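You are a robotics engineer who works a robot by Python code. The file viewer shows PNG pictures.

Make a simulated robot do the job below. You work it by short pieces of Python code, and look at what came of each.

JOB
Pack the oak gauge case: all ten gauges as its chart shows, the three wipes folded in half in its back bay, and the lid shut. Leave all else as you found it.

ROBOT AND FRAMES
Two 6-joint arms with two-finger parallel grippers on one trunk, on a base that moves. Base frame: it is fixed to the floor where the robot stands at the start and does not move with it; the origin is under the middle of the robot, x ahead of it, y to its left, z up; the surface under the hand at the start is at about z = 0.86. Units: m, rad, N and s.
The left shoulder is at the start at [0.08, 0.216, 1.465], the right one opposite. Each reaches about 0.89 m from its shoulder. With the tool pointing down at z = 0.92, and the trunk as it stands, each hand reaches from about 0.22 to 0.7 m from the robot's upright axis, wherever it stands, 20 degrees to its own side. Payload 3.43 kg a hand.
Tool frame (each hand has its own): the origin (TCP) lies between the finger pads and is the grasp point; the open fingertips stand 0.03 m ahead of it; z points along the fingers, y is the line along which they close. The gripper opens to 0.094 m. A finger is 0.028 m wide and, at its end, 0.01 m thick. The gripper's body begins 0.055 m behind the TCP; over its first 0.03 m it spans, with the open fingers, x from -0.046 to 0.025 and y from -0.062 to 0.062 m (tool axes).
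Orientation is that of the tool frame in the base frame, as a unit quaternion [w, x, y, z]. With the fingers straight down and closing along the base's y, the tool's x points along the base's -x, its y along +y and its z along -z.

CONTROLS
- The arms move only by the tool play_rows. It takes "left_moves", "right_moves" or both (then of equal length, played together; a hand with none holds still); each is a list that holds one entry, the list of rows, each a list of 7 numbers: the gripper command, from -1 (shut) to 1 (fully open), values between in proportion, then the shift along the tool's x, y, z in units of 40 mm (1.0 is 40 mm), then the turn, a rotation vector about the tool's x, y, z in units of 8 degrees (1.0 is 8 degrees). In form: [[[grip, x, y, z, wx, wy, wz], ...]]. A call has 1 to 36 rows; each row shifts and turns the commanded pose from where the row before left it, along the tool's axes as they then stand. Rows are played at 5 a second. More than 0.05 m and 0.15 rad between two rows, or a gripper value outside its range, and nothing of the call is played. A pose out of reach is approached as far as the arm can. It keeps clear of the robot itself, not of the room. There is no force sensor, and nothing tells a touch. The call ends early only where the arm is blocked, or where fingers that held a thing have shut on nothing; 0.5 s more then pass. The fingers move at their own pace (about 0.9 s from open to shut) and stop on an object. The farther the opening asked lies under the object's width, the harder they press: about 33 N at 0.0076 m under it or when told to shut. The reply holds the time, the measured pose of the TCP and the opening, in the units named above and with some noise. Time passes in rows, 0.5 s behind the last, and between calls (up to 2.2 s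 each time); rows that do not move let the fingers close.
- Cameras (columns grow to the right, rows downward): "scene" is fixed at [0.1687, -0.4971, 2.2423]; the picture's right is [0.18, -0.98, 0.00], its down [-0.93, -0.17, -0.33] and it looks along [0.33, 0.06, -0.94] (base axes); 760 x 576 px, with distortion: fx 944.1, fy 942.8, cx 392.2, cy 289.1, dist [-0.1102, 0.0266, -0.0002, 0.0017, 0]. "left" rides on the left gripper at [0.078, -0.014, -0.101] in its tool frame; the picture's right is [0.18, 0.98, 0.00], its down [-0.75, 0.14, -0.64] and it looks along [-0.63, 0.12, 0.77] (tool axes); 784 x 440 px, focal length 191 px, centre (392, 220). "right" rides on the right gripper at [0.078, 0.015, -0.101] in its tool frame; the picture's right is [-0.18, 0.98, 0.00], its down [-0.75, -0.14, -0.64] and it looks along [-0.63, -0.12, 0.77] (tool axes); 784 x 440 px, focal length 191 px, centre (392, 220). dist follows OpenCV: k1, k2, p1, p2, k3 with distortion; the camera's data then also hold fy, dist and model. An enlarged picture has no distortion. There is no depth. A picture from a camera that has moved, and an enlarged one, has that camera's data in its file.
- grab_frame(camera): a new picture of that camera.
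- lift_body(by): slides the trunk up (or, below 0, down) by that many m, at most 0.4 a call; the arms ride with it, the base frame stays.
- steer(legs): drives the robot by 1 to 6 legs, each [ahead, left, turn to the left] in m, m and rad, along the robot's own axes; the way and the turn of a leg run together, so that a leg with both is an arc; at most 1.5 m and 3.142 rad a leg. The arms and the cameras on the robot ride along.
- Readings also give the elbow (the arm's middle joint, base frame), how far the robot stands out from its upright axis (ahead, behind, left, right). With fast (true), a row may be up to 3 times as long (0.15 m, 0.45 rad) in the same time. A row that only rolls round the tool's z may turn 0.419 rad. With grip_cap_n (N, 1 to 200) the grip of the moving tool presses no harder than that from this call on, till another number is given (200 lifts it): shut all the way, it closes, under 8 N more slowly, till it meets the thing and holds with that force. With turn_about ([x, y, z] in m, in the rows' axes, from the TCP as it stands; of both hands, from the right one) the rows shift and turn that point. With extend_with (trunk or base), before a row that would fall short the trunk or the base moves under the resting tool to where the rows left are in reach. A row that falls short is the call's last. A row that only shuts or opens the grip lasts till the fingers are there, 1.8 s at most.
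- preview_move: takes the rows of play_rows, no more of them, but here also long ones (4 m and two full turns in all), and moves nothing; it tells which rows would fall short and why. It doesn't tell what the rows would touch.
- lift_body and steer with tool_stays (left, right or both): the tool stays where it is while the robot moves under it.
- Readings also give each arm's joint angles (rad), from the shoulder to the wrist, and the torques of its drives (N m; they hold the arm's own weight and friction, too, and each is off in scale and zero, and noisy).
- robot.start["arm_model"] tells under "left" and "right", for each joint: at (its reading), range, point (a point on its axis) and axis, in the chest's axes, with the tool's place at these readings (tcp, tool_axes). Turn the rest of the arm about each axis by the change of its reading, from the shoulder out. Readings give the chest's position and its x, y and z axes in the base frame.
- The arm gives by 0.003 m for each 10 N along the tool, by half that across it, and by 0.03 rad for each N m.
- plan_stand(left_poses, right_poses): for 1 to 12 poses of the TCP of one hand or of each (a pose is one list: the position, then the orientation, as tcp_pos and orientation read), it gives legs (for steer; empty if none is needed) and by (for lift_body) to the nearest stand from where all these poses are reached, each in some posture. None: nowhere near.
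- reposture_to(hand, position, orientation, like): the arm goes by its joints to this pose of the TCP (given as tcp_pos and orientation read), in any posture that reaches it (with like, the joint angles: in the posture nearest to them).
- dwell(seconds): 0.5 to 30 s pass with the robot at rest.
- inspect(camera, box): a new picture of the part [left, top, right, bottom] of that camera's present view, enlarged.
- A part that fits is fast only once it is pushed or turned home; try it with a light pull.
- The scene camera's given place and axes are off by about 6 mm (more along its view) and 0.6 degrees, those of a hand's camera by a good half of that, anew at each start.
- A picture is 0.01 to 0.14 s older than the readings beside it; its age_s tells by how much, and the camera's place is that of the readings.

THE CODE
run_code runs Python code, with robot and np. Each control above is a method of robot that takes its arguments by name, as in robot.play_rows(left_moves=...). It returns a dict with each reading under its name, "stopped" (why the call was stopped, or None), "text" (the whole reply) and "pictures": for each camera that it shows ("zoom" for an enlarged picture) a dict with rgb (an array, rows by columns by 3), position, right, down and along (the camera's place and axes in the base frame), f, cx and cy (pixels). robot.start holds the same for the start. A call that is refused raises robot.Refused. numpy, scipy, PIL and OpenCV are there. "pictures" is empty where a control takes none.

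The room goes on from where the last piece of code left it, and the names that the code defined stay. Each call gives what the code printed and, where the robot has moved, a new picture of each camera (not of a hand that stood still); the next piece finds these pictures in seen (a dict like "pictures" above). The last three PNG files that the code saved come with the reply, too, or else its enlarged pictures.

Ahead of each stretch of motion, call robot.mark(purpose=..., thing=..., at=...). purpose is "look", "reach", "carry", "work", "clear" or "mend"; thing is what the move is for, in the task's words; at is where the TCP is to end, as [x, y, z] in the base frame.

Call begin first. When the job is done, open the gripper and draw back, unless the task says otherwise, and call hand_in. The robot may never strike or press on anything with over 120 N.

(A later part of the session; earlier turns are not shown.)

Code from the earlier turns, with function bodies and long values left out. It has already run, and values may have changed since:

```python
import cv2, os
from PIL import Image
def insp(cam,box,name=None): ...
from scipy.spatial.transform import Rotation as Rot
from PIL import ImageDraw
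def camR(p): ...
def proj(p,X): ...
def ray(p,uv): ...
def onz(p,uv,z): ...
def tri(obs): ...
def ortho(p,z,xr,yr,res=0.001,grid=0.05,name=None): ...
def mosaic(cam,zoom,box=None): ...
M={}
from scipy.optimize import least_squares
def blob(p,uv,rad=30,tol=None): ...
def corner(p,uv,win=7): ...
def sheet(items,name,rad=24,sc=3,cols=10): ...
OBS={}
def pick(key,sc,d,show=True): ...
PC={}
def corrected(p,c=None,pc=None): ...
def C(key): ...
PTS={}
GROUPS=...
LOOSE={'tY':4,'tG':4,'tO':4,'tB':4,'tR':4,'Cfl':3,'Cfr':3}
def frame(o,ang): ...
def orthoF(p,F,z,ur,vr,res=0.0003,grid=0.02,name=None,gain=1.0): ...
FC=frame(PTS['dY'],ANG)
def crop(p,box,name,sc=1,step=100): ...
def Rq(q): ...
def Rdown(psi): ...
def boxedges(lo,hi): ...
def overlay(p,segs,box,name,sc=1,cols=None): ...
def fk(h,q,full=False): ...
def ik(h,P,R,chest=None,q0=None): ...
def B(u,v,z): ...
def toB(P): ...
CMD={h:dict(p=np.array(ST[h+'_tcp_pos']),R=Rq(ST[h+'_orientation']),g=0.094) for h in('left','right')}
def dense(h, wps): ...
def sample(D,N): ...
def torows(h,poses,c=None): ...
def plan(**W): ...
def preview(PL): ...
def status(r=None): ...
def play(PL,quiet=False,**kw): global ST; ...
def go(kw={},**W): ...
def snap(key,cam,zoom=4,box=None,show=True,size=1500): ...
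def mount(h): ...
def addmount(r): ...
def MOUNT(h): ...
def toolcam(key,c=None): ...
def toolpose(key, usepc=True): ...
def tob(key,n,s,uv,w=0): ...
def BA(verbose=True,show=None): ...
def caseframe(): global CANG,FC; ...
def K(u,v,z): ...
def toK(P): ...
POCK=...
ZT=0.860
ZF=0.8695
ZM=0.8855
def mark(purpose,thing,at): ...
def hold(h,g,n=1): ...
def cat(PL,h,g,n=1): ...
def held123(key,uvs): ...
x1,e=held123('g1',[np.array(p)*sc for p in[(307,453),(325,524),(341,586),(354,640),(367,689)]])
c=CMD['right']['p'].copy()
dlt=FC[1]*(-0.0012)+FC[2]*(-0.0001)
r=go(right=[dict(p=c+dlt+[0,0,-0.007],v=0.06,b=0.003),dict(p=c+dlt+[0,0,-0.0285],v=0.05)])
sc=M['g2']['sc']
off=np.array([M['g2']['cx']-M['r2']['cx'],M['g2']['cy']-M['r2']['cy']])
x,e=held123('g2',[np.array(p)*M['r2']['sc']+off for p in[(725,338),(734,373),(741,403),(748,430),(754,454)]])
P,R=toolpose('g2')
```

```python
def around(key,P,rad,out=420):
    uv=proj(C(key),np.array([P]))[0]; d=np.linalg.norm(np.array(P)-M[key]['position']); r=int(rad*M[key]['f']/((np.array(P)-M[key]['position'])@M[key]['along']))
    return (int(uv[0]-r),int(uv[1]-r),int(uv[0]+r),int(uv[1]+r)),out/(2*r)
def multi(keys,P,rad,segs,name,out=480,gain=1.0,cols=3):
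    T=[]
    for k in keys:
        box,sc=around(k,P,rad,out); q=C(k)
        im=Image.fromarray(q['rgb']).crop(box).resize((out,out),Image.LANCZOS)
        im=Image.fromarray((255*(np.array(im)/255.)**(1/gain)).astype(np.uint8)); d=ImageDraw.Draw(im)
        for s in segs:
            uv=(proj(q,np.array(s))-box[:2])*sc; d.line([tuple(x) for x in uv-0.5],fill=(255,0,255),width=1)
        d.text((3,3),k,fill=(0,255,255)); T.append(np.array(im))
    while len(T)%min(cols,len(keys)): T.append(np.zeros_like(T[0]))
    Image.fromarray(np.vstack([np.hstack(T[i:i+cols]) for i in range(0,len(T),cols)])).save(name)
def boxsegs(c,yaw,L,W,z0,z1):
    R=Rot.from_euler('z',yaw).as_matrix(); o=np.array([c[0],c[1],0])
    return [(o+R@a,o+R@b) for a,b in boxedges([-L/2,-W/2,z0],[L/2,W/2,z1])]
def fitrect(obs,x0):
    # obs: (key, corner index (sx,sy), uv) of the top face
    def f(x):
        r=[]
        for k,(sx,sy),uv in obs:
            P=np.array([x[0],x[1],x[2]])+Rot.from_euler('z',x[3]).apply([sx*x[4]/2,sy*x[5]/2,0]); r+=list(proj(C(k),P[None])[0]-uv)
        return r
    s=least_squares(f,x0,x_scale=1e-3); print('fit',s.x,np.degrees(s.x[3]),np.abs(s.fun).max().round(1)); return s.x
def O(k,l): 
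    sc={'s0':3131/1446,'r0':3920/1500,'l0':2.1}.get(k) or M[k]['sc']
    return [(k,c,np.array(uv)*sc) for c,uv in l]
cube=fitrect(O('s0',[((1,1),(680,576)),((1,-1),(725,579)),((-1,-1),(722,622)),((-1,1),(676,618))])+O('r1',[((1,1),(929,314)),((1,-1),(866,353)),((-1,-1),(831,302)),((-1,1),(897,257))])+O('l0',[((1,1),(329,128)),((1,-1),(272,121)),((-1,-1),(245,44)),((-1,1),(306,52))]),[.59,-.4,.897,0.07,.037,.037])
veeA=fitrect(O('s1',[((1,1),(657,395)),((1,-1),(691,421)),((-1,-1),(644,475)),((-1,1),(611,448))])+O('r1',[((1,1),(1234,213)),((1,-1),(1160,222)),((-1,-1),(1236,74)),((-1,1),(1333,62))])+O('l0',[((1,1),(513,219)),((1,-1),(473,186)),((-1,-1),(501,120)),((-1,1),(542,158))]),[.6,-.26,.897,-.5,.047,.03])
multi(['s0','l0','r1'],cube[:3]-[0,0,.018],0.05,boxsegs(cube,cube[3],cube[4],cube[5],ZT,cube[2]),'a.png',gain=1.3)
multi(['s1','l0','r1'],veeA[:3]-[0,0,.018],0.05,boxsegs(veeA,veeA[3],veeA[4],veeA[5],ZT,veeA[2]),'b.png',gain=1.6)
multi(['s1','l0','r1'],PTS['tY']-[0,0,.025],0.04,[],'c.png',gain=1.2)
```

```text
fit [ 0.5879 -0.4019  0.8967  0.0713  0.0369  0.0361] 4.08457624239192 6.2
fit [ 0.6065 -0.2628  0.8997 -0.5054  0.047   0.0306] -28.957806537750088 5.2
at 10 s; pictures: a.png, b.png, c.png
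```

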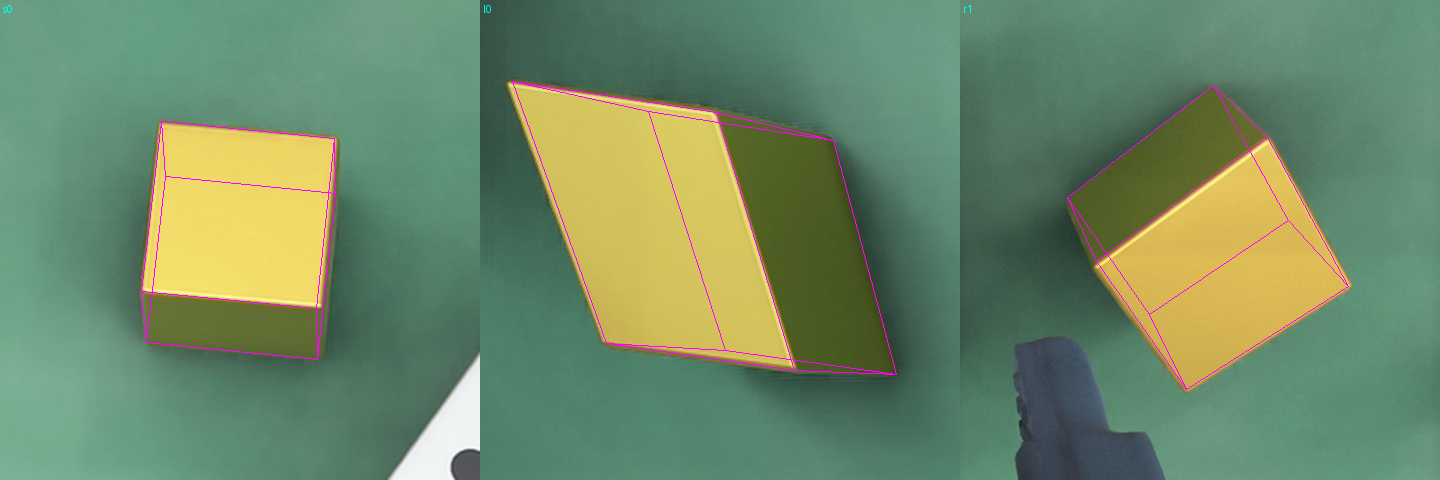

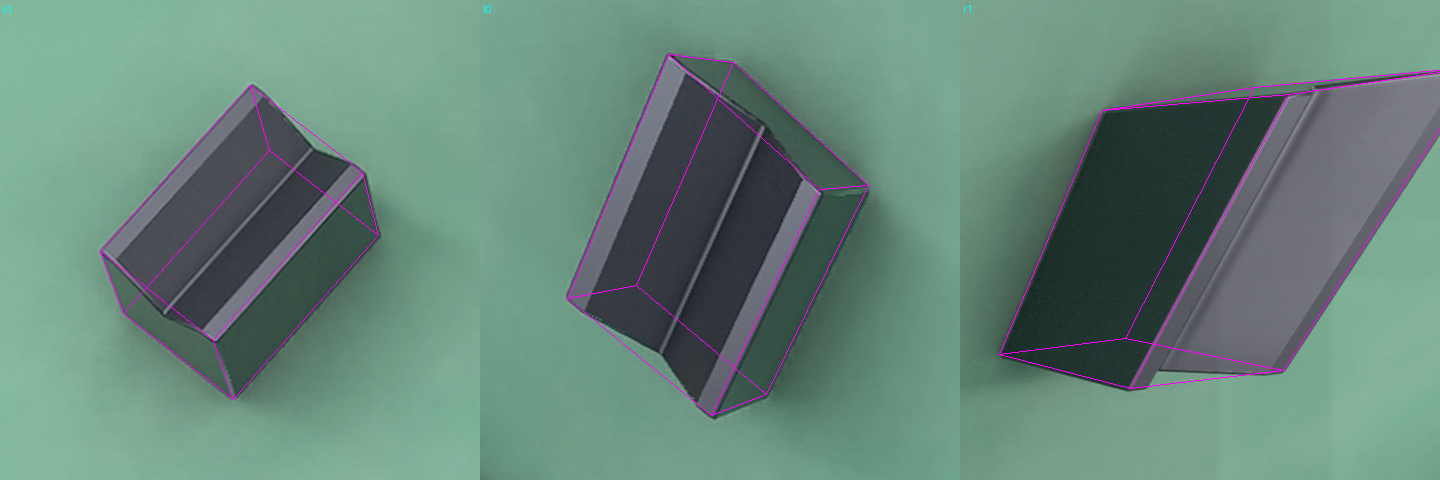

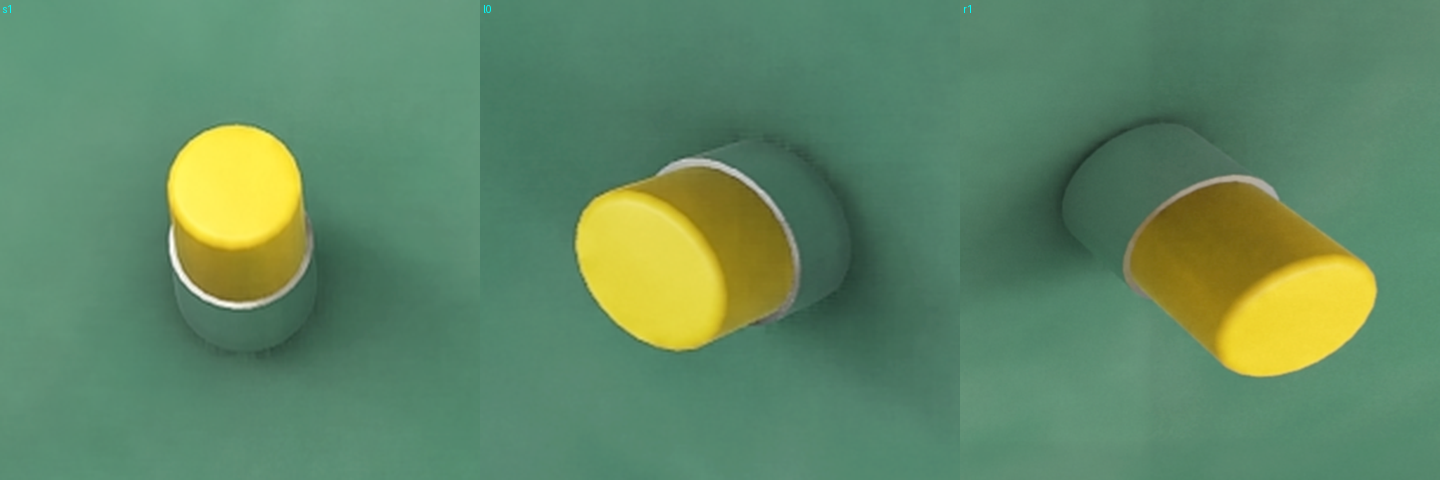

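```python
from scipy.spatial import ConvexHull
TH=np.linspace(0,2*np.pi,72,endpoint=False); CIR=np.stack([np.cos(TH),np.sin(TH),0*TH],1)
def pinmask(rgb,col):
    hsv=cv2.cvtColor(cv2.GaussianBlur(rgb,(0,0),1),cv2.COLOR_RGB2HSV).astype(int); H,S,V=hsv[...,0]*2,hsv[...,1],hsv[...,2]
    return {'Y':(H>35)&(H<70)&(S>150),'O':(H>10)&(H<42)&(S>115),'R':((H<15)|(H>345))&(S>125),'B':(H>200)&(H<235)&(S>140)&(V>75),'G':(H>105)&(H<141)&(S>125)}[col]
def pincontour(q,col,P,rad=0.045):
    uv=proj(q,np.array([P]))[0]; r=int(rad*q['f']/((np.array(P)-q['position'])@q['along']))
    x0,y0=max(int(uv[0]-r),0),max(int(uv[1]-r),0)
    m=pinmask(np.ascontiguousarray(q['rgb'][y0:int(uv[1]+r),x0:int(uv[0]+r)]),col).astype(np.uint8)
    m=cv2.morphologyEx(m,cv2.MORPH_OPEN,np.ones((3,3),np.uint8))
    cs,_=cv2.findContours(m,cv2.RETR_EXTERNAL,cv2.CHAIN_APPROX_NONE); c=max(cs,key=cv2.contourArea)[:,0]
    return c[::max(1,len(c)//150)]+[x0+.5,y0+.5]
def hulld(pts,c):
    E=ConvexHull(pts).equations; return (c@E[:,:2].T+E[:,2]).max(1)+0.5
def cappts(x,y,r,z1,z2): 
    o=np.array([x,y,0]); return np.vstack([o+CIR*r+[0,0,z1],o+CIR*r+[0,0,z2-0.0012],o+CIR*(r-.00035)+[0,0,z2-0.00035],o+CIR*(r-.0012)+[0,0,z2]])
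PIN={}
def fitpin(col,keys,P0,fixz=None):
    Q={k:C(k) for k in keys}; cs={k:pincontour(Q[k],col,[P0[0],P0[1],0.895]) for k in keys}
    def f(x): return np.concatenate([hulld(proj(Q[k],cappts(*x)),cs[k]) for k in keys]+([(x[3:]-fixz)/0.00003] if fixz is not None else []))
    s=least_squares(f,[P0[0],P0[1],0.01,0.883,0.908],x_scale=1e-3,loss='cauchy',f_scale=1.5); x=s.x
    print(col,x,'B',toB(np.array([x[0],x[1],0]))[:2],'med res',np.median(np.abs(s.fun)).round(2)); PIN[col]=x; return x
def pinsegs(x):
    o=np.array([x[0],x[1],0]); cl=lambda r,z:np.vstack([o+CIR*r+[0,0,z]]*2)[:73]
    return [cl(x[2],x[3]),cl(x[2],x[4]),cl(x[2]+.001,ZT)]
fitpin('Y',['s1','l0','r1','g2'][:3],PTS['tY'])
fitpin('G',['s1','l0'],PTS['tG']); fitpin('B',['s1','l0','l1','r0'],[.765,.025]); fitpin('O',['s1','l0','l1','r0'],PTS['tO'])
fitpin('R',['l0'],onz(C('l0'),OBS[('l0','tR')],0.907),PIN['O'][3:])
multi(['s1','l0','r1'],[*PIN['Y'][:2],.885],0.04,pinsegs(PIN['Y']),'a.png')
multi(['s1','l0','l1'],[*PIN['B'][:2],.885],0.04,pinsegs(PIN['B'])+pinsegs(PIN['O']),'b.png')
multi(['l0'],[*PIN['R'][:2],.885],0.05,pinsegs(PIN['R']),'c.png')
```

```text
Y [ 0.6723 -0.3361  0.0107  0.882   0.9076] B [ 0.7477 -0.0769] med res 0.34
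G [ 0.7309 -0.1442  0.0127  0.8826  0.9081] B [0.7348 0.1233] med res 0.46
B [0.7632 0.0213 0.0147 0.8819 0.9077] B [0.7065 0.2895] med res 0.34
O [0.648  0.0853 0.009  0.8816 0.9076] B [0.5761 0.3086] med res 0.42
R [ 0.4621  0.1613 -0.0057  0.8816  0.9076] B [0.3753 0.3141] med res 0.64
at 10 s; pictures: a.png, b.png, c.png
```

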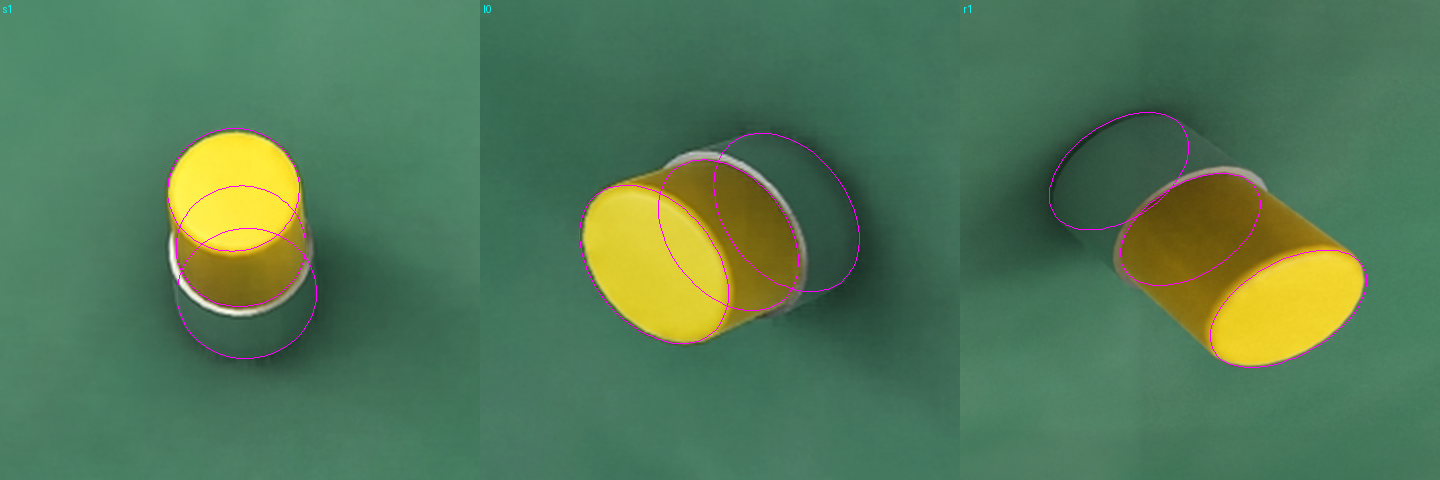

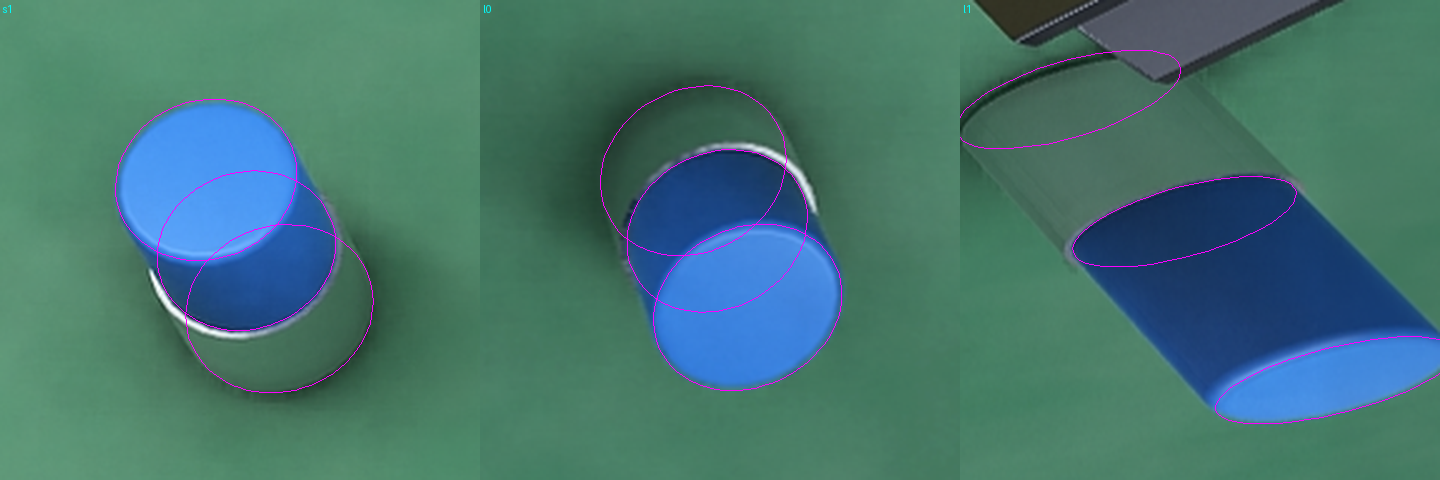

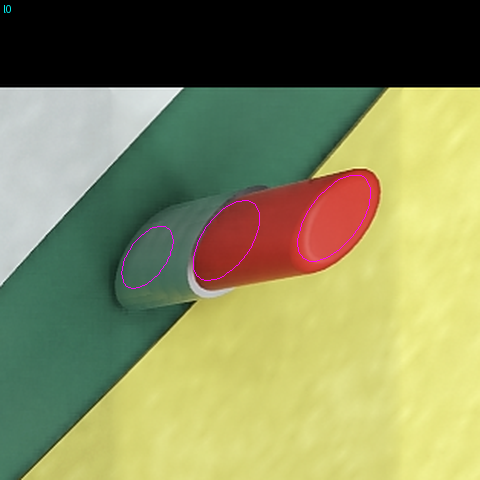

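```python
s0s=3131/1446; l1s=M['l1']['sc']
Xs,e=tri([(C('l1'),np.array([526,408])*l1s),(C('s0'),np.array([187,1007])*s0s)]); print('strut foot',Xs,e)
def planeline(k1,a1,b1,k2,a2,b2):
    n=[np.cross(ray(C(k),np.array(a)),ray(C(k),np.array(b))) for k,a,b in((k1,a1,b1),(k2,a2,b2))]
    d=np.cross(*n); return d/np.linalg.norm(d)*np.sign(d[2])
print('dirs',planeline('l1',np.array([521,422])*l1s,np.array([484,482])*l1s,'s0',np.array([178,1010])*s0s,np.array([30,1070])*s0s),planeline('l1',np.array([521,422])*l1s,np.array([478,540])*l1s,'s0',np.array([178,1015])*s0s,np.array([55,1092])*s0s))
print('left leg foot',toB(onz(C('l1'),np.array([[650,128],[645,158]])*l1s,0)),'right leg foot',toB(onz(C('l1'),np.array([[546,585],[557,585]])*l1s,0)))
print('column foot',onz(C('l1'),np.array([[343,460],[398,460],[370,447]])*l1s,Xs[2]))
print('base outline',onz(C('s0'),np.array([[20,1050],[60,1020],[140,996],[200,995],[300,1008],[360,1020]])*s0s,Xs[2]-0.08))
print('base outline l1',onz(C('l1'),np.array([[470,287],[420,305],[525,350],[557,490],[500,556],[300,440]])*l1s,0.15))
ortho(C('l1'),0.0,(-0.6,0.9),(-0.9,0.7),0.002,0.1,'a.png');
```

```text
strut foot [0.2251 0.1103 0.2808] [0.0003 0.0003]
dirs [-0.2243  0.0076  0.9745] [-0.1804 -0.137   0.974 ]
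left leg foot [[0.3221 0.6261 0.    ]
 [0.3252 0.5837 0.    ]] right leg foot [[ 0.3157 -0.6089  0.    ]
 [ 0.3538 -0.602   0.    ]]
column foot [[-0.1731  0.0654  0.2808]
 [-0.062   0.0452  0.2808]
 [-0.1046  0.084   0.2808]]
base outline [[ 0.1506  0.3067  0.2008]
 [ 0.1897  0.2722  0.2008]
 [ 0.2305  0.1908  0.2008]
 [ 0.2431  0.1241  0.2008]
 [ 0.2483  0.0087  0.2008]
 [ 0.247  -0.0615  0.2008]]
base outline l1 [[ 0.1558  0.3061  0.15  ]
 [ 0.052   0.293   0.15  ]
 [ 0.2287  0.1748  0.15  ]
 [ 0.2237 -0.1798  0.15  ]
 [ 0.0182 -0.3777  0.15  ]
 [-0.3341  0.0666  0.15  ]]
at 10 s; pictures: a.png
```

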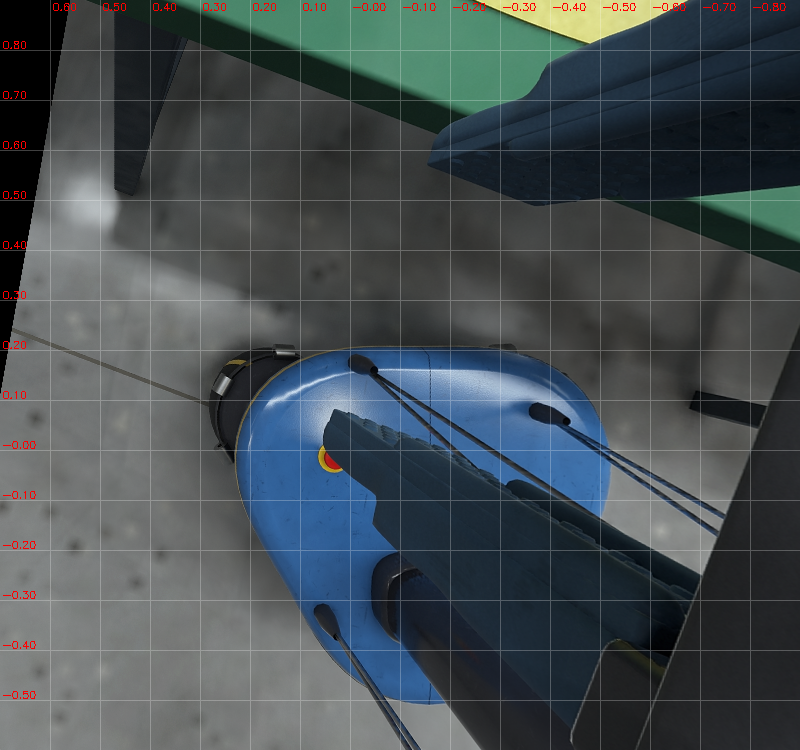

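```python
def release(h,g,thing,up=0.04):
    mark('clear',thing,CMD[h]['p']+[0,0,up]); return hold(h,g,1)
def chain(h,first,wps,last=None):
    # grip row, then a path, then a grip row: one flowing call
    c=CMD[h]; rows=list(first)
    if first: CMD[h]=dict(first[-1])
    try: rows+=plan(**{h:wps})[h]
    finally: CMD[h]=c
    PL={h:rows}
    if last is not None: cat(PL,h,last)
    return PL
def run(PL,**kw):
    pv=preview(PL)
    if not pv[0].startswith('every'): print(pv); raise RuntimeError('reach')
    r=play(PL,**kw); addmount(r); return r
fitpin('R',['l0'],onz(C('l0'),OBS[('l0','tR')],0.907),PIN['O'][3:]); PIN['R'][2]=0.0068
c=CMD['right']['p'].copy()
G=np.array([cube[0],cube[1],0.910])
mark('clear','1-2-3 block gauge',c+[0,0,0.04])
run({'right':hold('right',0.04)},quiet=True)
mark('reach','brass cube gauge',G)
r=run(chain('right',[],[dict(p=c+[0,0,0.052],v=0.18,b=0.02),dict(p=G+[-0.03,0.0,0.065],R=Rdown(cube[3]),g=0.058,b=0.03),dict(p=G+[0,0,0.035],b=0.015),dict(p=G,v=0.12)],0.0))
snap('g3','right',5,[300,90,460,270],size=600)
```

```text
R [ 0.4621  0.1613 -0.0057  0.8816  0.9076] B [0.3753 0.3141] med res 0.64
left B [0.2002 0.4999 0.9807] err mm [ 0.2 -0.1  0.7] rot mrad [ 5. -4. -0.] open 0.0596 q [0.569, -0.026, 0.0, 1.979, 0.0, -1.948, -2.501]
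right B [ 0.6913 -0.1686  0.9113] err mm [-0.7 -0.   1.3] rot mrad [ 0. -6.  1.] open 0.0376 q [0.353, 0.565, 0.0, 0.927, 0.002, -1.487, -0.424]
t 15.1 chest [0.0002, -0.0004, 1.4646] base [0.0018, 0.0002, 0.002] stopped None
g3 (900, 800, 3) scale 1.3333333333333333
at 15 s; pictures: scene, right, g3.png
```

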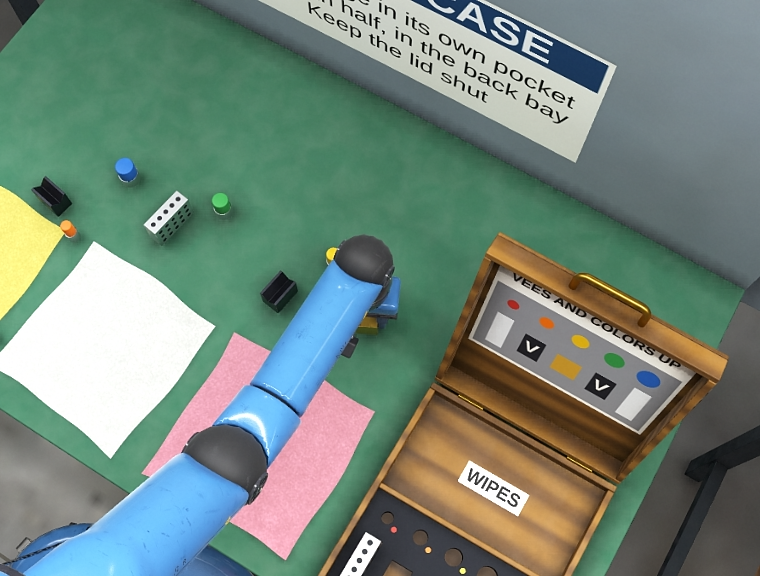

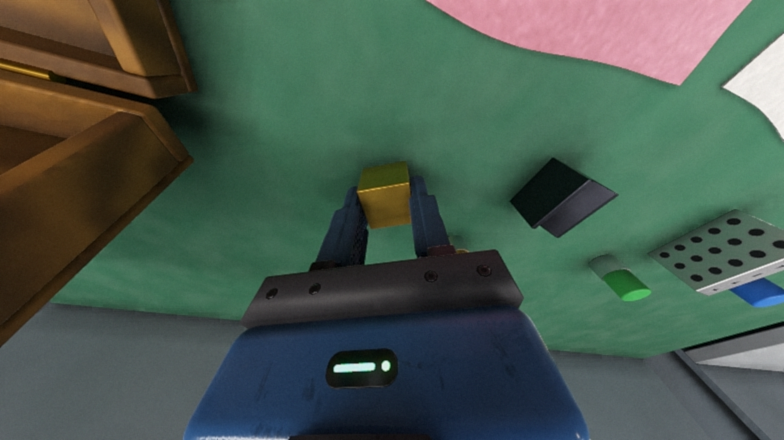

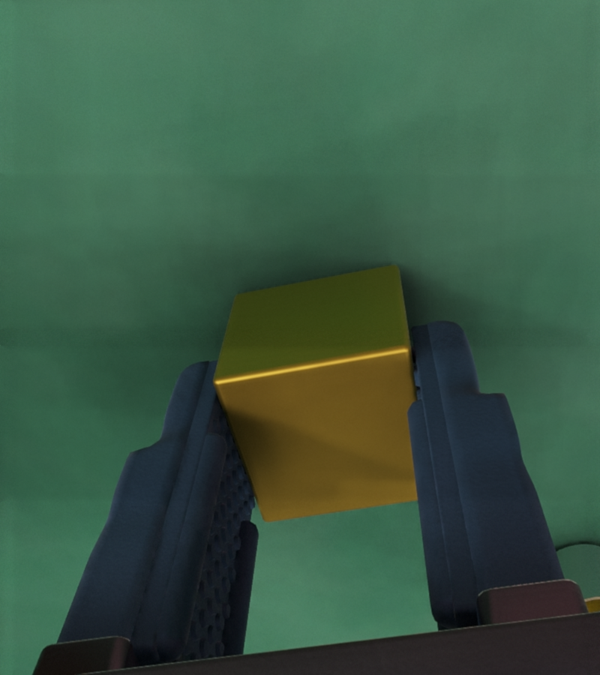

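```python
T=K(*POCK['cube'],0.911+0.0255+0.012)
mark('carry','brass cube gauge',K(*POCK['cube'],0.9205))
r=run(plan(right=[dict(p=G+[0,0,0.05],v=0.15,b=0.025),dict(p=B(0.55,-0.275,0.985),R=Rdown(CANG+0.15),b=0.08),dict(p=T+[0,0,0.028],R=Rdown(CANG),b=0.02),dict(p=T,v=0.1)]))
snap('r3','right',5,[150,70,520,290],size=1400)
```

```text
left B [0.2003 0.5001 0.9807] err mm [ 0.3 -0.   0.7] rot mrad [ 5. -4. -0.] open 0.0596 q [0.569, -0.026, 0.0, 1.979, 0.0, -1.95, -2.501]
right B [ 0.379  -0.4573  0.9482] err mm [ 0.4 -0.5 -0.3] rot mrad [ 1. -4.  1.] open 0.0376 q [1.258, 0.03, 0.0, 1.813, 0.005, -1.845, -0.892]
t 18.4 chest [0.0005, -0.0006, 1.4646] base [0.0018, 0.0003, 0.002] stopped None
r3 (1100, 1850, 3) scale 1.3214285714285714
at 18 s; pictures: scene, right, r3.png
```

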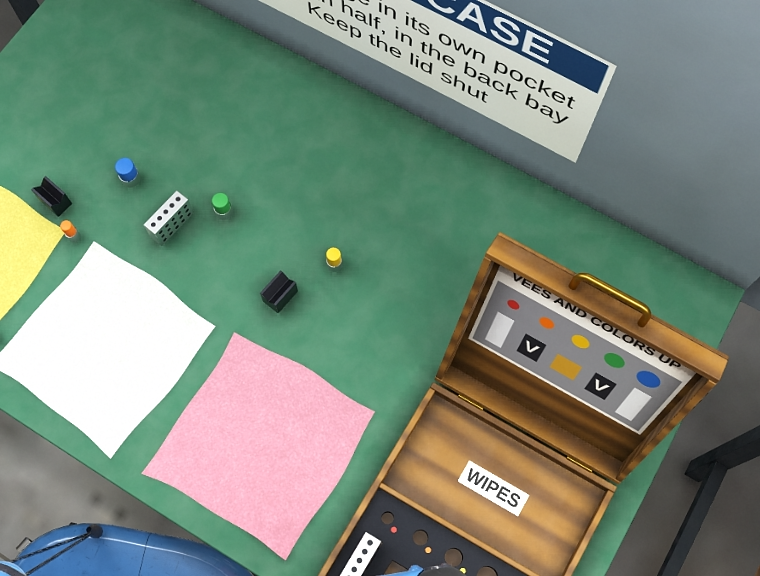

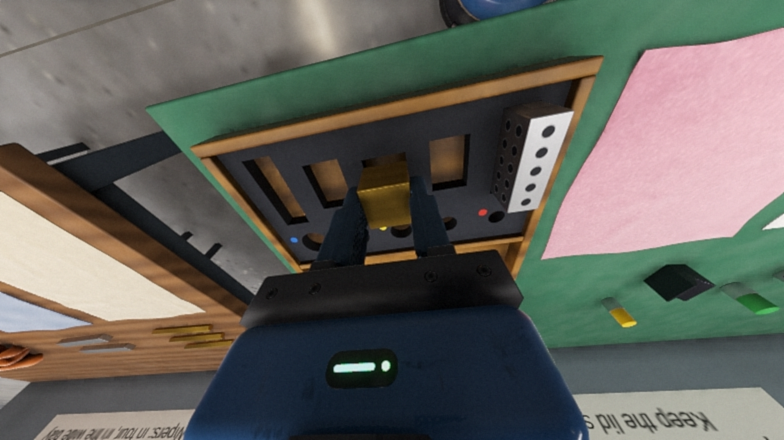

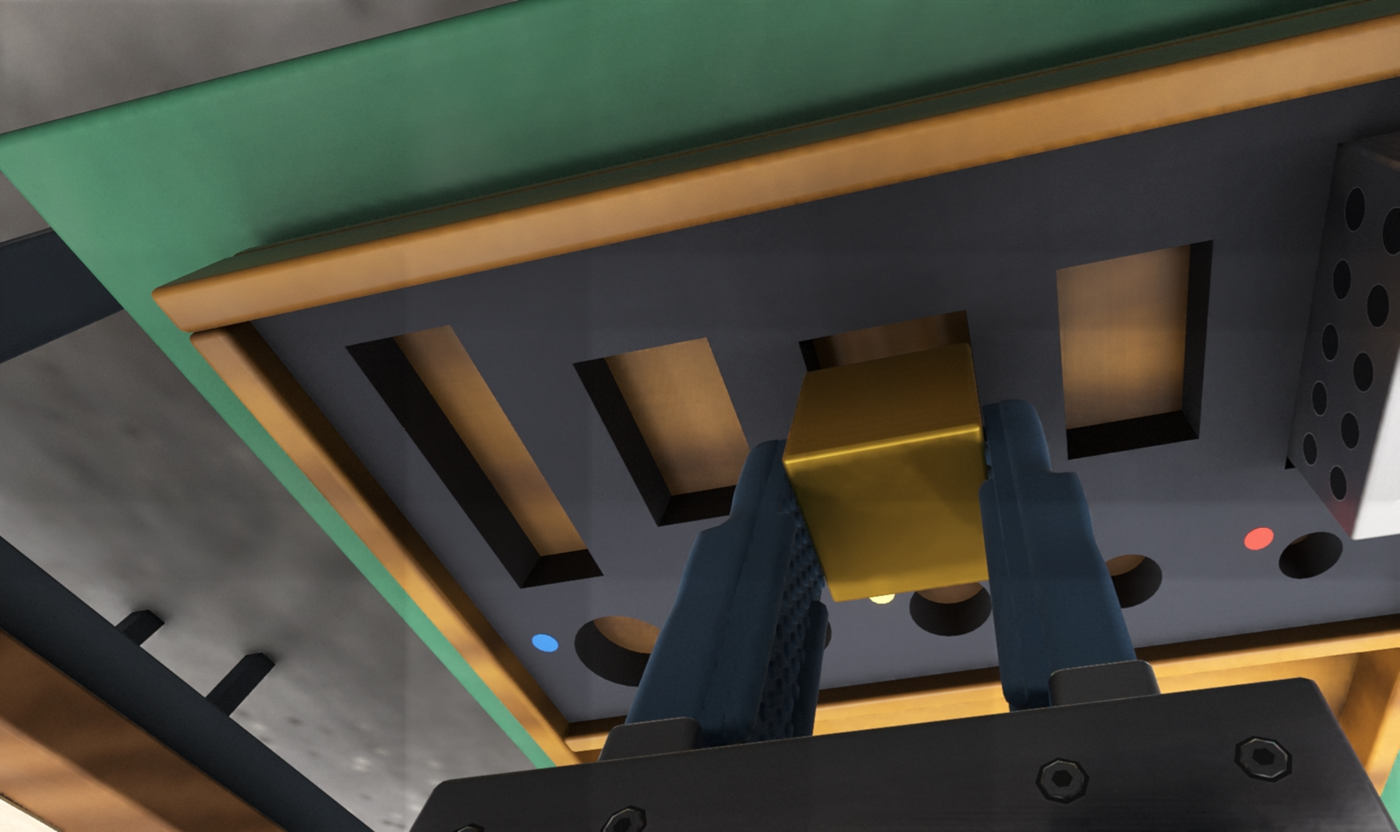

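```python
RECT={'123L':(-.101,-.023,.1162,.1435),'veeL':(-.087,-.037,.0592,.093),'cube':(-.082,-.042,-.0018,.038),'veeR':(-.087,-.037,-.0565,-.0228),'123R':(-.101,-.023,-.107,-.0797)}
HR=dict(R=.0088,O=.0108,Y=.0128,G=.0148,B=.0168); DOT=dict(R=.1118,O=.0559,Y=0,G=-.0559,B=-.1118)
for n,(a,b,c_,d) in RECT.items(): POCK[n]=((a+b)/2,(c_+d)/2)
def casepts(skip=()):
    P=[];N=[]
    for n,(a,b,c_,d) in RECT.items():
        if n in skip: continue
        for t in np.linspace(a+.003,b-.003,9): P+=[(t,c_),(t,d)];N+=[(0,-1),(0,1)]
        for t in np.linspace(c_+.003,d-.003,7): P+=[(a,t),(b,t)];N+=[(-1,0),(1,0)]
    for n in HR:
        for t in np.linspace(0,2*np.pi,16,endpoint=False):
            e=np.array([np.cos(t),np.sin(t)]); P.append(np.array([0,DOT[n]])+e*.0041);N.append(e)
            if n not in skip: P.append(np.array(POCK[n])+e*HR[n]);N.append(e)
    return np.array(P,float),np.array(N,float)
def Kv(P,z): return FC[0]+P[...,:1]*FC[1]+P[...,1:2]*FC[2]+np.array([0,0,z])
def sampleim(g,uv): return cv2.remap(g,(uv[...,0]-.5).astype(np.float32),(uv[...,1]-.5).astype(np.float32),cv2.INTER_LINEAR)
def regcase(key,skip=(),wide=0.002):
    # refine this picture's pose on the pocket edges
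    g=cv2.GaussianBlur(np.log(M[key]['rgb'].astype(np.float32)+12),(0,0),1.0); P,N=casepts(skip)
    pc=PC.get(key,np.zeros(6)).copy(); R0=camR(M[key])
    q=corrected(M[key],None,pc); best=None
    for du in np.arange(-wide,wide+1e-6,.0004):
        for dv in np.arange(-wide,wide+1e-6,.0004):
            s=sampleim(g,proj(q,Kv(P[:,None]+[du,dv]+N[:,None]*np.array([-.0004,.0004])[None,:,None],ZM)))
            v=np.minimum(np.linalg.norm(s[:,1]-s[:,0],axis=-1),0.5).sum()
            if best is None or v>best[0]: best=(v,du,dv)
    pc[:3]-=R0.T@(FC[1]*best[1]+FC[2]*best[2])
    for w in(.0012,.0008,.0005):
        q=corrected(M[key],None,pc); t=np.linspace(-w,w,41)
        uv=proj(q,Kv(P[:,None]+N[:,None]*t[None,:,None],ZM)); s=sampleim(g,uv)
        gr=np.linalg.norm(s[:,4:]-s[:,:-4],axis=-1)/(4*(t[1]-t[0]))/1000; j=gr.argmax(1)
        H,W=g.shape[:2]; ok=(gr.max(1)>0.5)&(j>0)&(j<gr.shape[1]-1)&(uv[:,20,0]>5)&(uv[:,20,0]<W-5)&(uv[:,20,1]>5)&(uv[:,20,1]<H-5)
        U=uv[np.arange(len(P)),j+2][ok]
        def f(x):
            k=toK(onz(corrected(M[key],None,x),U,ZM))[:,:2]
            return np.r_[((k-P[ok])*N[ok]).sum(1)/.00015,x/np.array([wide,wide,wide,.002,.002,.002])*0.7]
        s=least_squares(f,pc,x_scale=1e-3,loss='cauchy'); pc=s.x
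    PC[key]=pc; print(key,'edges',ok.sum(),'inl',(np.abs(s.fun[:-6])<2).sum(),'shift uvz mm',(toB(R0@pc[:3])*1000).round(2),'rot mrad',(toB(R0@pc[3:])*1000).round(1))
def caseoverlay(key,name,extra=[],gain=1.5,ur=(-0.125,0.045),vr=(-0.13,0.17),res=0.00022):
    im=Image.fromarray(orthoF(C(key),FC,ZM,ur,vr,res,0,None,gain)); d=ImageDraw.Draw(im)
    px=lambda P:[((vr[1]-v)/res-.5,(ur[1]-u)/res-.5) for u,v in P]
    for n,(a,b,c_,e) in RECT.items(): d.line(px([(a,c_),(b,c_),(b,e),(a,e),(a,c_)]),fill=(0,255,255))
    for n in HR:
        d.line(px(np.vstack([CIR,CIR[:1]])[:,:2]*HR[n]+POCK[n]),fill=(0,255,255)); d.line(px(np.vstack([CIR,CIR[:1]])[:,:2]*.0041+[0,DOT[n]]),fill=(0,255,255))
    for s in extra:
        d.line(px(toK(onz(C(key),proj(C(key),np.array(s)),ZM))[:,:2]),fill=(255,0,255))
    im.save(name)
def heldbox(key,dims,picks,x0):
    # picks: ((sx,sy,sz),uv) in tool axes; sz -1 top, +1 bottom; free: centre x,y,z and pitch about y
    tc=toolcam(key); sc=M[key]['sc']; D=np.array(dims)/2
    def f(x):
        R=Rot.from_rotvec([0,x[3],0]).as_matrix()
        return np.r_[np.ravel([proj(tc,(x[:3]+R@(D*np.array(s)))[None])[0]-np.array(uv)*sc for s,uv in picks])/1.5,(x[2]-x0[2])/.0007,x[3]/.02,x[1]/.001]
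    s=least_squares(f,list(x0)+[0],x_scale=1e-3); x=s.x; print('held',(x*1000).round(2),'res',np.abs(s.fun).max().round(1))
    P,R=toolpose(key); Rb=R@Rot.from_rotvec([0,x[3],0]).as_matrix(); c=P+R@x[:3]
    bot=c+Rb@[0,0,D[2]]; print('bottom K',toK(bot),'yaw err deg',np.degrees(np.arctan2(-R[1,0],-R[0,0])-CANG).round(2),'tilt',Rb[:2,2])
    return bot,[(c+Rb@a,c+Rb@b) for a,b in boxedges(-D,D)]
regcase('r3',['123L','cube'])
bot,segs=heldbox('r3',(.037,.037,.037),[((1,-1,-1),(783,462)),((1,1,-1),(982,424)),((1,-1,1),(808,375)),((1,1,1),(971,343)),((-1,-1,-1),(835,603))],[0,0,0.0325])
caseoverlay('r3','a.png',segs); print(POCK['cube'])
```

```text
r3 edges 179 inl 166 shift uvz mm [0.31 0.8  0.13] rot mrad [ 0.2  0.7 -1. ]
held [-0.79  0.33 32.05 -3.01] res 2.4
bottom K [-0.0604  0.0194  0.8977] yaw err deg -0.11 tilt [0.0061 0.0026]
(-0.062, 0.018099999999999998)
at 18 s; pictures: a.png
```

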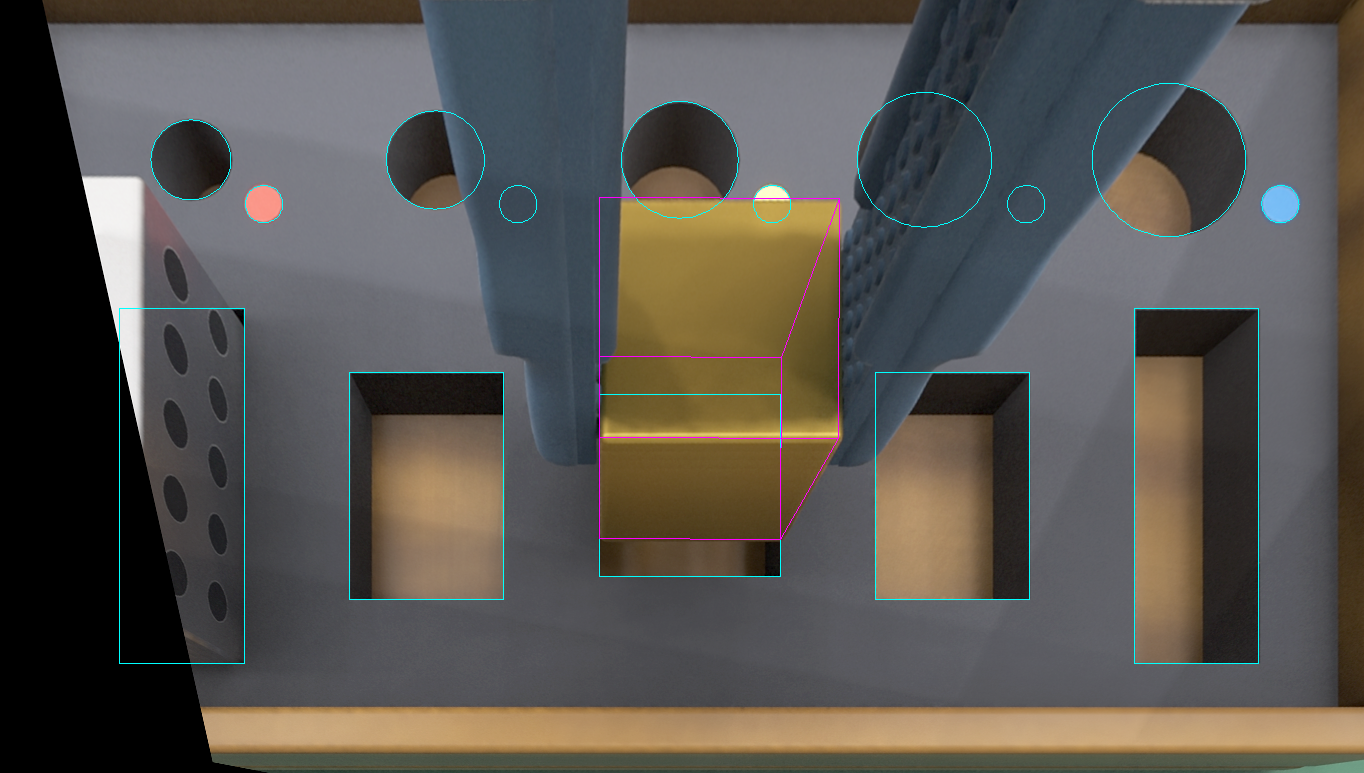

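```python
def insert(key,bot,pocket,gap=0.0004,h='right',wu=0.7):
    c=CMD[h]['p'].copy(); told=toolpose(key,False)[0]
    d=K(*POCK[pocket],0)-bot+wu*(told-c); d[2]=0; dz=bot[2]-ZF-gap+(c[2]-told[2])
    print('corr uv',(toB(d)*1000).round(2),'dz',round(dz,4))
    r=run(plan(**{h:[dict(p=c+d+[0,0,-0.006],v=0.06,b=0.003),dict(p=c+d+[0,0,-dz],v=0.05)]}))
    print(r[h+'_joint torques']); return r
r=insert('r3',bot,'cube')
snap('g4','right',5,[300,90,460,270],size=600)
```

```text
corr uv [-1.3  -1.44  0.  ] dz 0.0281
left B [0.2002 0.5    0.9807] err mm [ 0.2 -0.   0.7] rot mrad [ 5. -4. -0.] open 0.0596 q [0.569, -0.026, 0.0, 1.979, 0.0, -1.948, -2.501]
right B [ 0.3772 -0.4586  0.9215] err mm [-0.1 -0.2  1.1] rot mrad [ 1. -4.  1.] open 0.0376 q [1.264, 0.021, 0.0, 1.74, 0.005, -1.759, -0.899]
t 19.2 chest [0.0004, -0.0005, 1.4647] base [0.0018, 0.0003, 0.002] stopped None
[-1.31, 9.69, 0.24, 8.61, -0.19, -0.1, 0.18]
g4 (900, 800, 3) scale 1.3333333333333333
at 19 s; pictures: scene, right, g4.png
```

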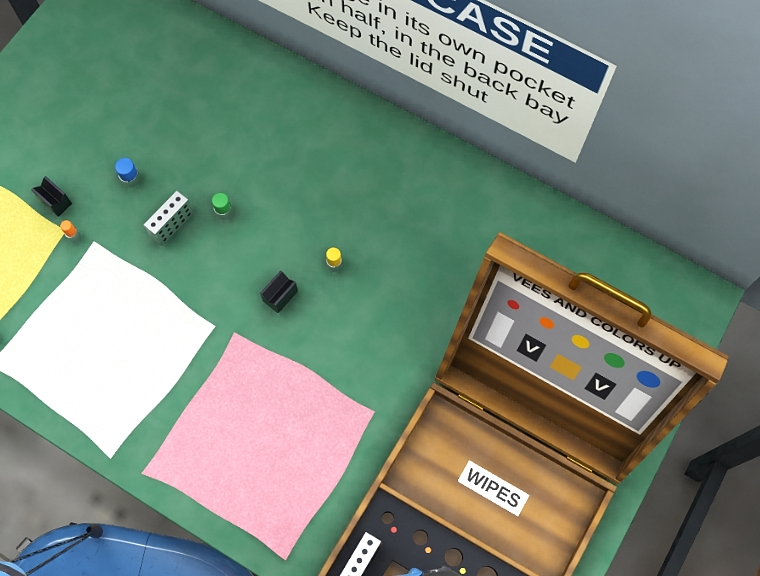

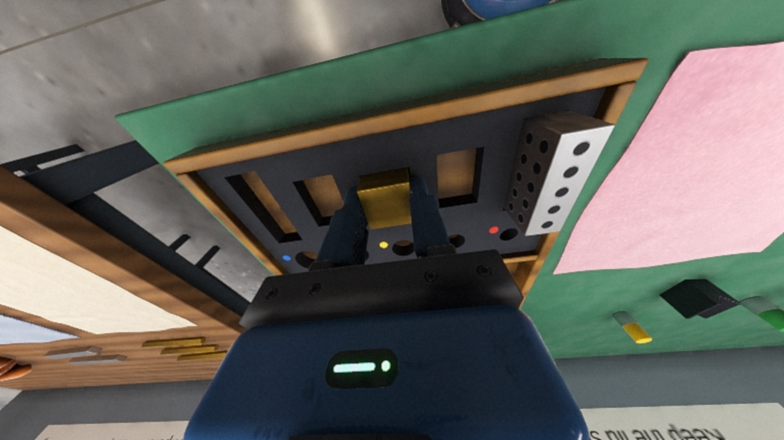

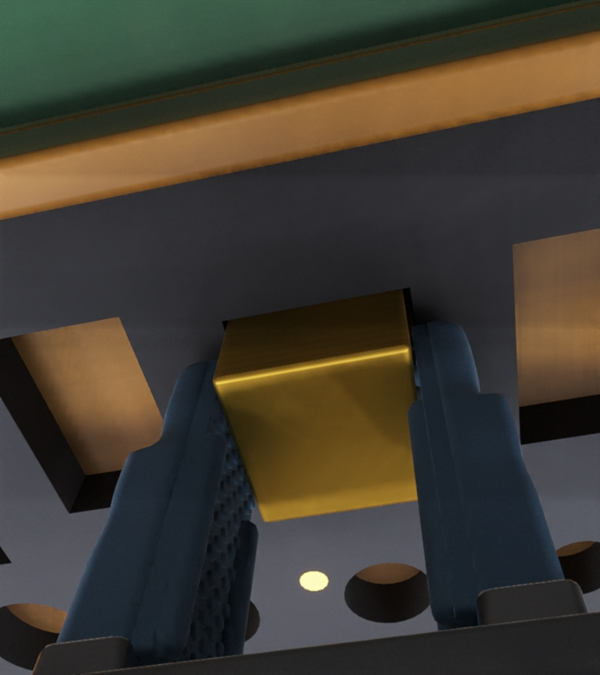

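```python
c=CMD['right']['p'].copy()
G=np.array([veeA[0],veeA[1],0.9125])
mark('clear','brass cube gauge',c+[0,0,0.04])
run({'right':hold('right',0.052)},quiet=True)
mark('reach','vee block gauge',G)
r=run(chain('right',[],[dict(p=c+[0,0,0.055],v=0.18,b=0.025),dict(p=B(0.53,-0.27,0.985),b=0.08),dict(p=G+[0,0,0.052],R=Rdown(veeA[3]),b=0.02),dict(p=G,v=0.12)],0.0))
print(r['right_opening'])
assert 0.027<r['right_opening']<0.034
T=K(*POCK['veeL'],0.9135+0.0255+0.012)
mark('carry','vee block gauge',K(*POCK['veeL'],0.923))
r=run(plan(right=[dict(p=G+[0,0,0.05],v=0.15,b=0.025),dict(p=B(0.49,-0.33,0.985),R=Rdown(CANG),b=0.08),dict(p=T+[0,0,0.034],b=0.012),dict(p=T,v=0.1)]))
snap('r4','right',5,[150,70,560,290],size=1400)
```

```text
left B [0.2002 0.5003 0.9805] err mm [0.3 0.3 0.5] rot mrad [ 2. -3. -0.] open 0.0596 q [0.569, -0.026, 0.0, 1.979, 0.0, -1.95, -2.501]
right B [ 0.6605 -0.0315  0.9134] err mm [0.3 0.1 0.9] rot mrad [-2. -1.  4.] open 0.0318 q [0.089, 0.522, 0.0, 1.007, -0.002, -1.529, 0.414]
t 24.6 chest [0.0005, 0.0, 1.4646] base [0.0018, 0.0003, 0.002] stopped None
0.0318
left B [0.2003 0.5    0.9807] err mm [ 0.3 -0.1  0.7] rot mrad [ 5. -4. -0.] open 0.0596 q [0.569, -0.026, 0.0, 1.979, 0.0, -1.95, -2.501]
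right B [ 0.3792 -0.3995  0.9512] err mm [ 0.4 -0.5  0.2] rot mrad [ 2.  2. -1.] open 0.0318 q [1.141, -0.084, 0.0, 1.948, -0.002, -1.866, -0.775]
t 28.0 chest [0.0005, -0.0006, 1.4646] base [0.0018, 0.0003, 0.002] stopped None
r4 (1100, 2050, 3) scale 1.4642857142857142
at 28 s; pictures: scene, right, r4.png
```

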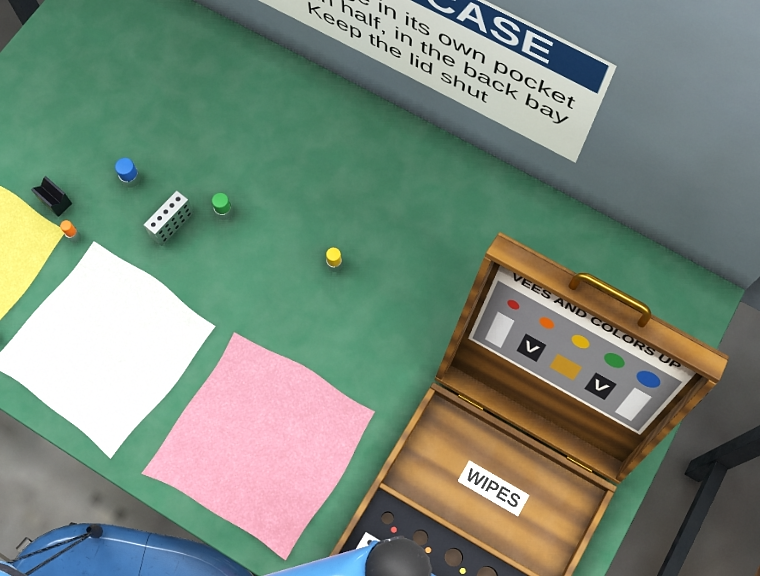

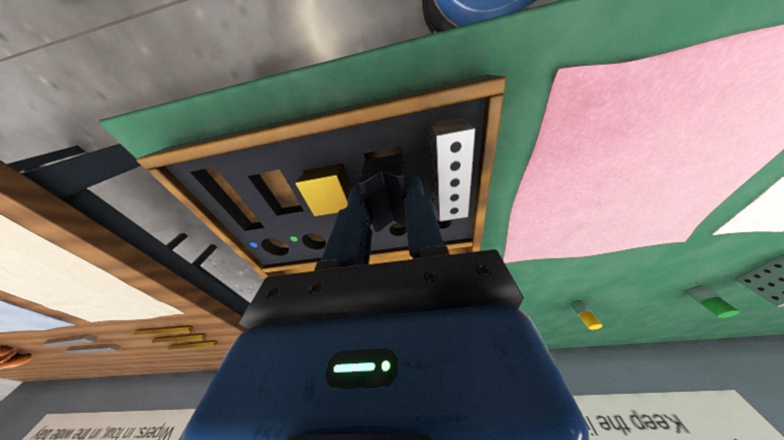

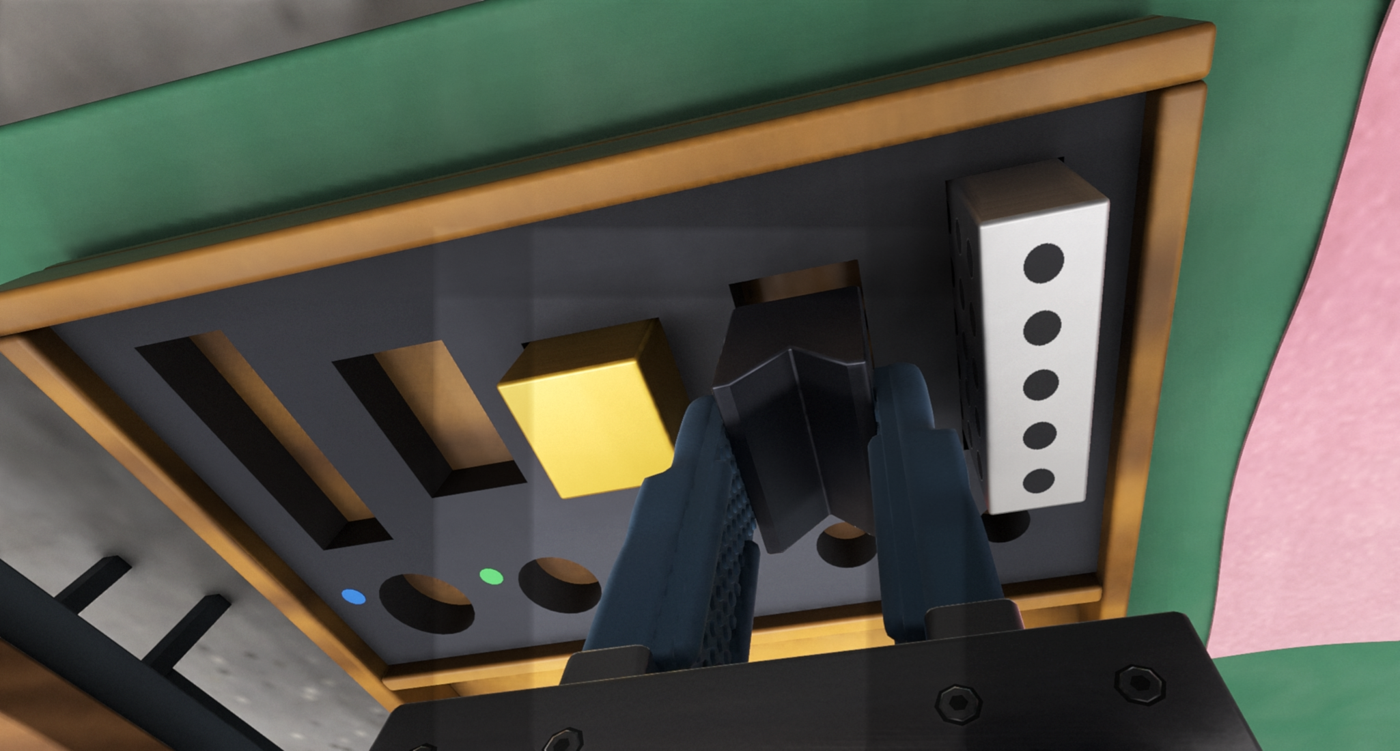

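```python
regcase('r4',['123L','cube'])
bot,segs=heldbox('r4',(.047,.031,.040),[((1,-1,-1),(713,390)),((1,1,-1),(869,362)),((1,-1,1),(736,307)),((1,1,1),(860,284)),((-1,-1,-1),(768,554))],[0,0,0.0335])
caseoverlay('r4','a.png',segs,gain=2); print(POCK['veeL'])
```

```text
r4 edges 159 inl 155 shift uvz mm [ 0.46  0.4  -0.04] rot mrad [0.5 1.  0.3]
held [ 0.17  0.43 33.45 10.38] res 2.3
bottom K [-0.0619  0.077   0.8976] yaw err deg -0.15 tilt [-0.0126  0.0076]
(-0.062, 0.0761)
at 28 s; pictures: a.png
```

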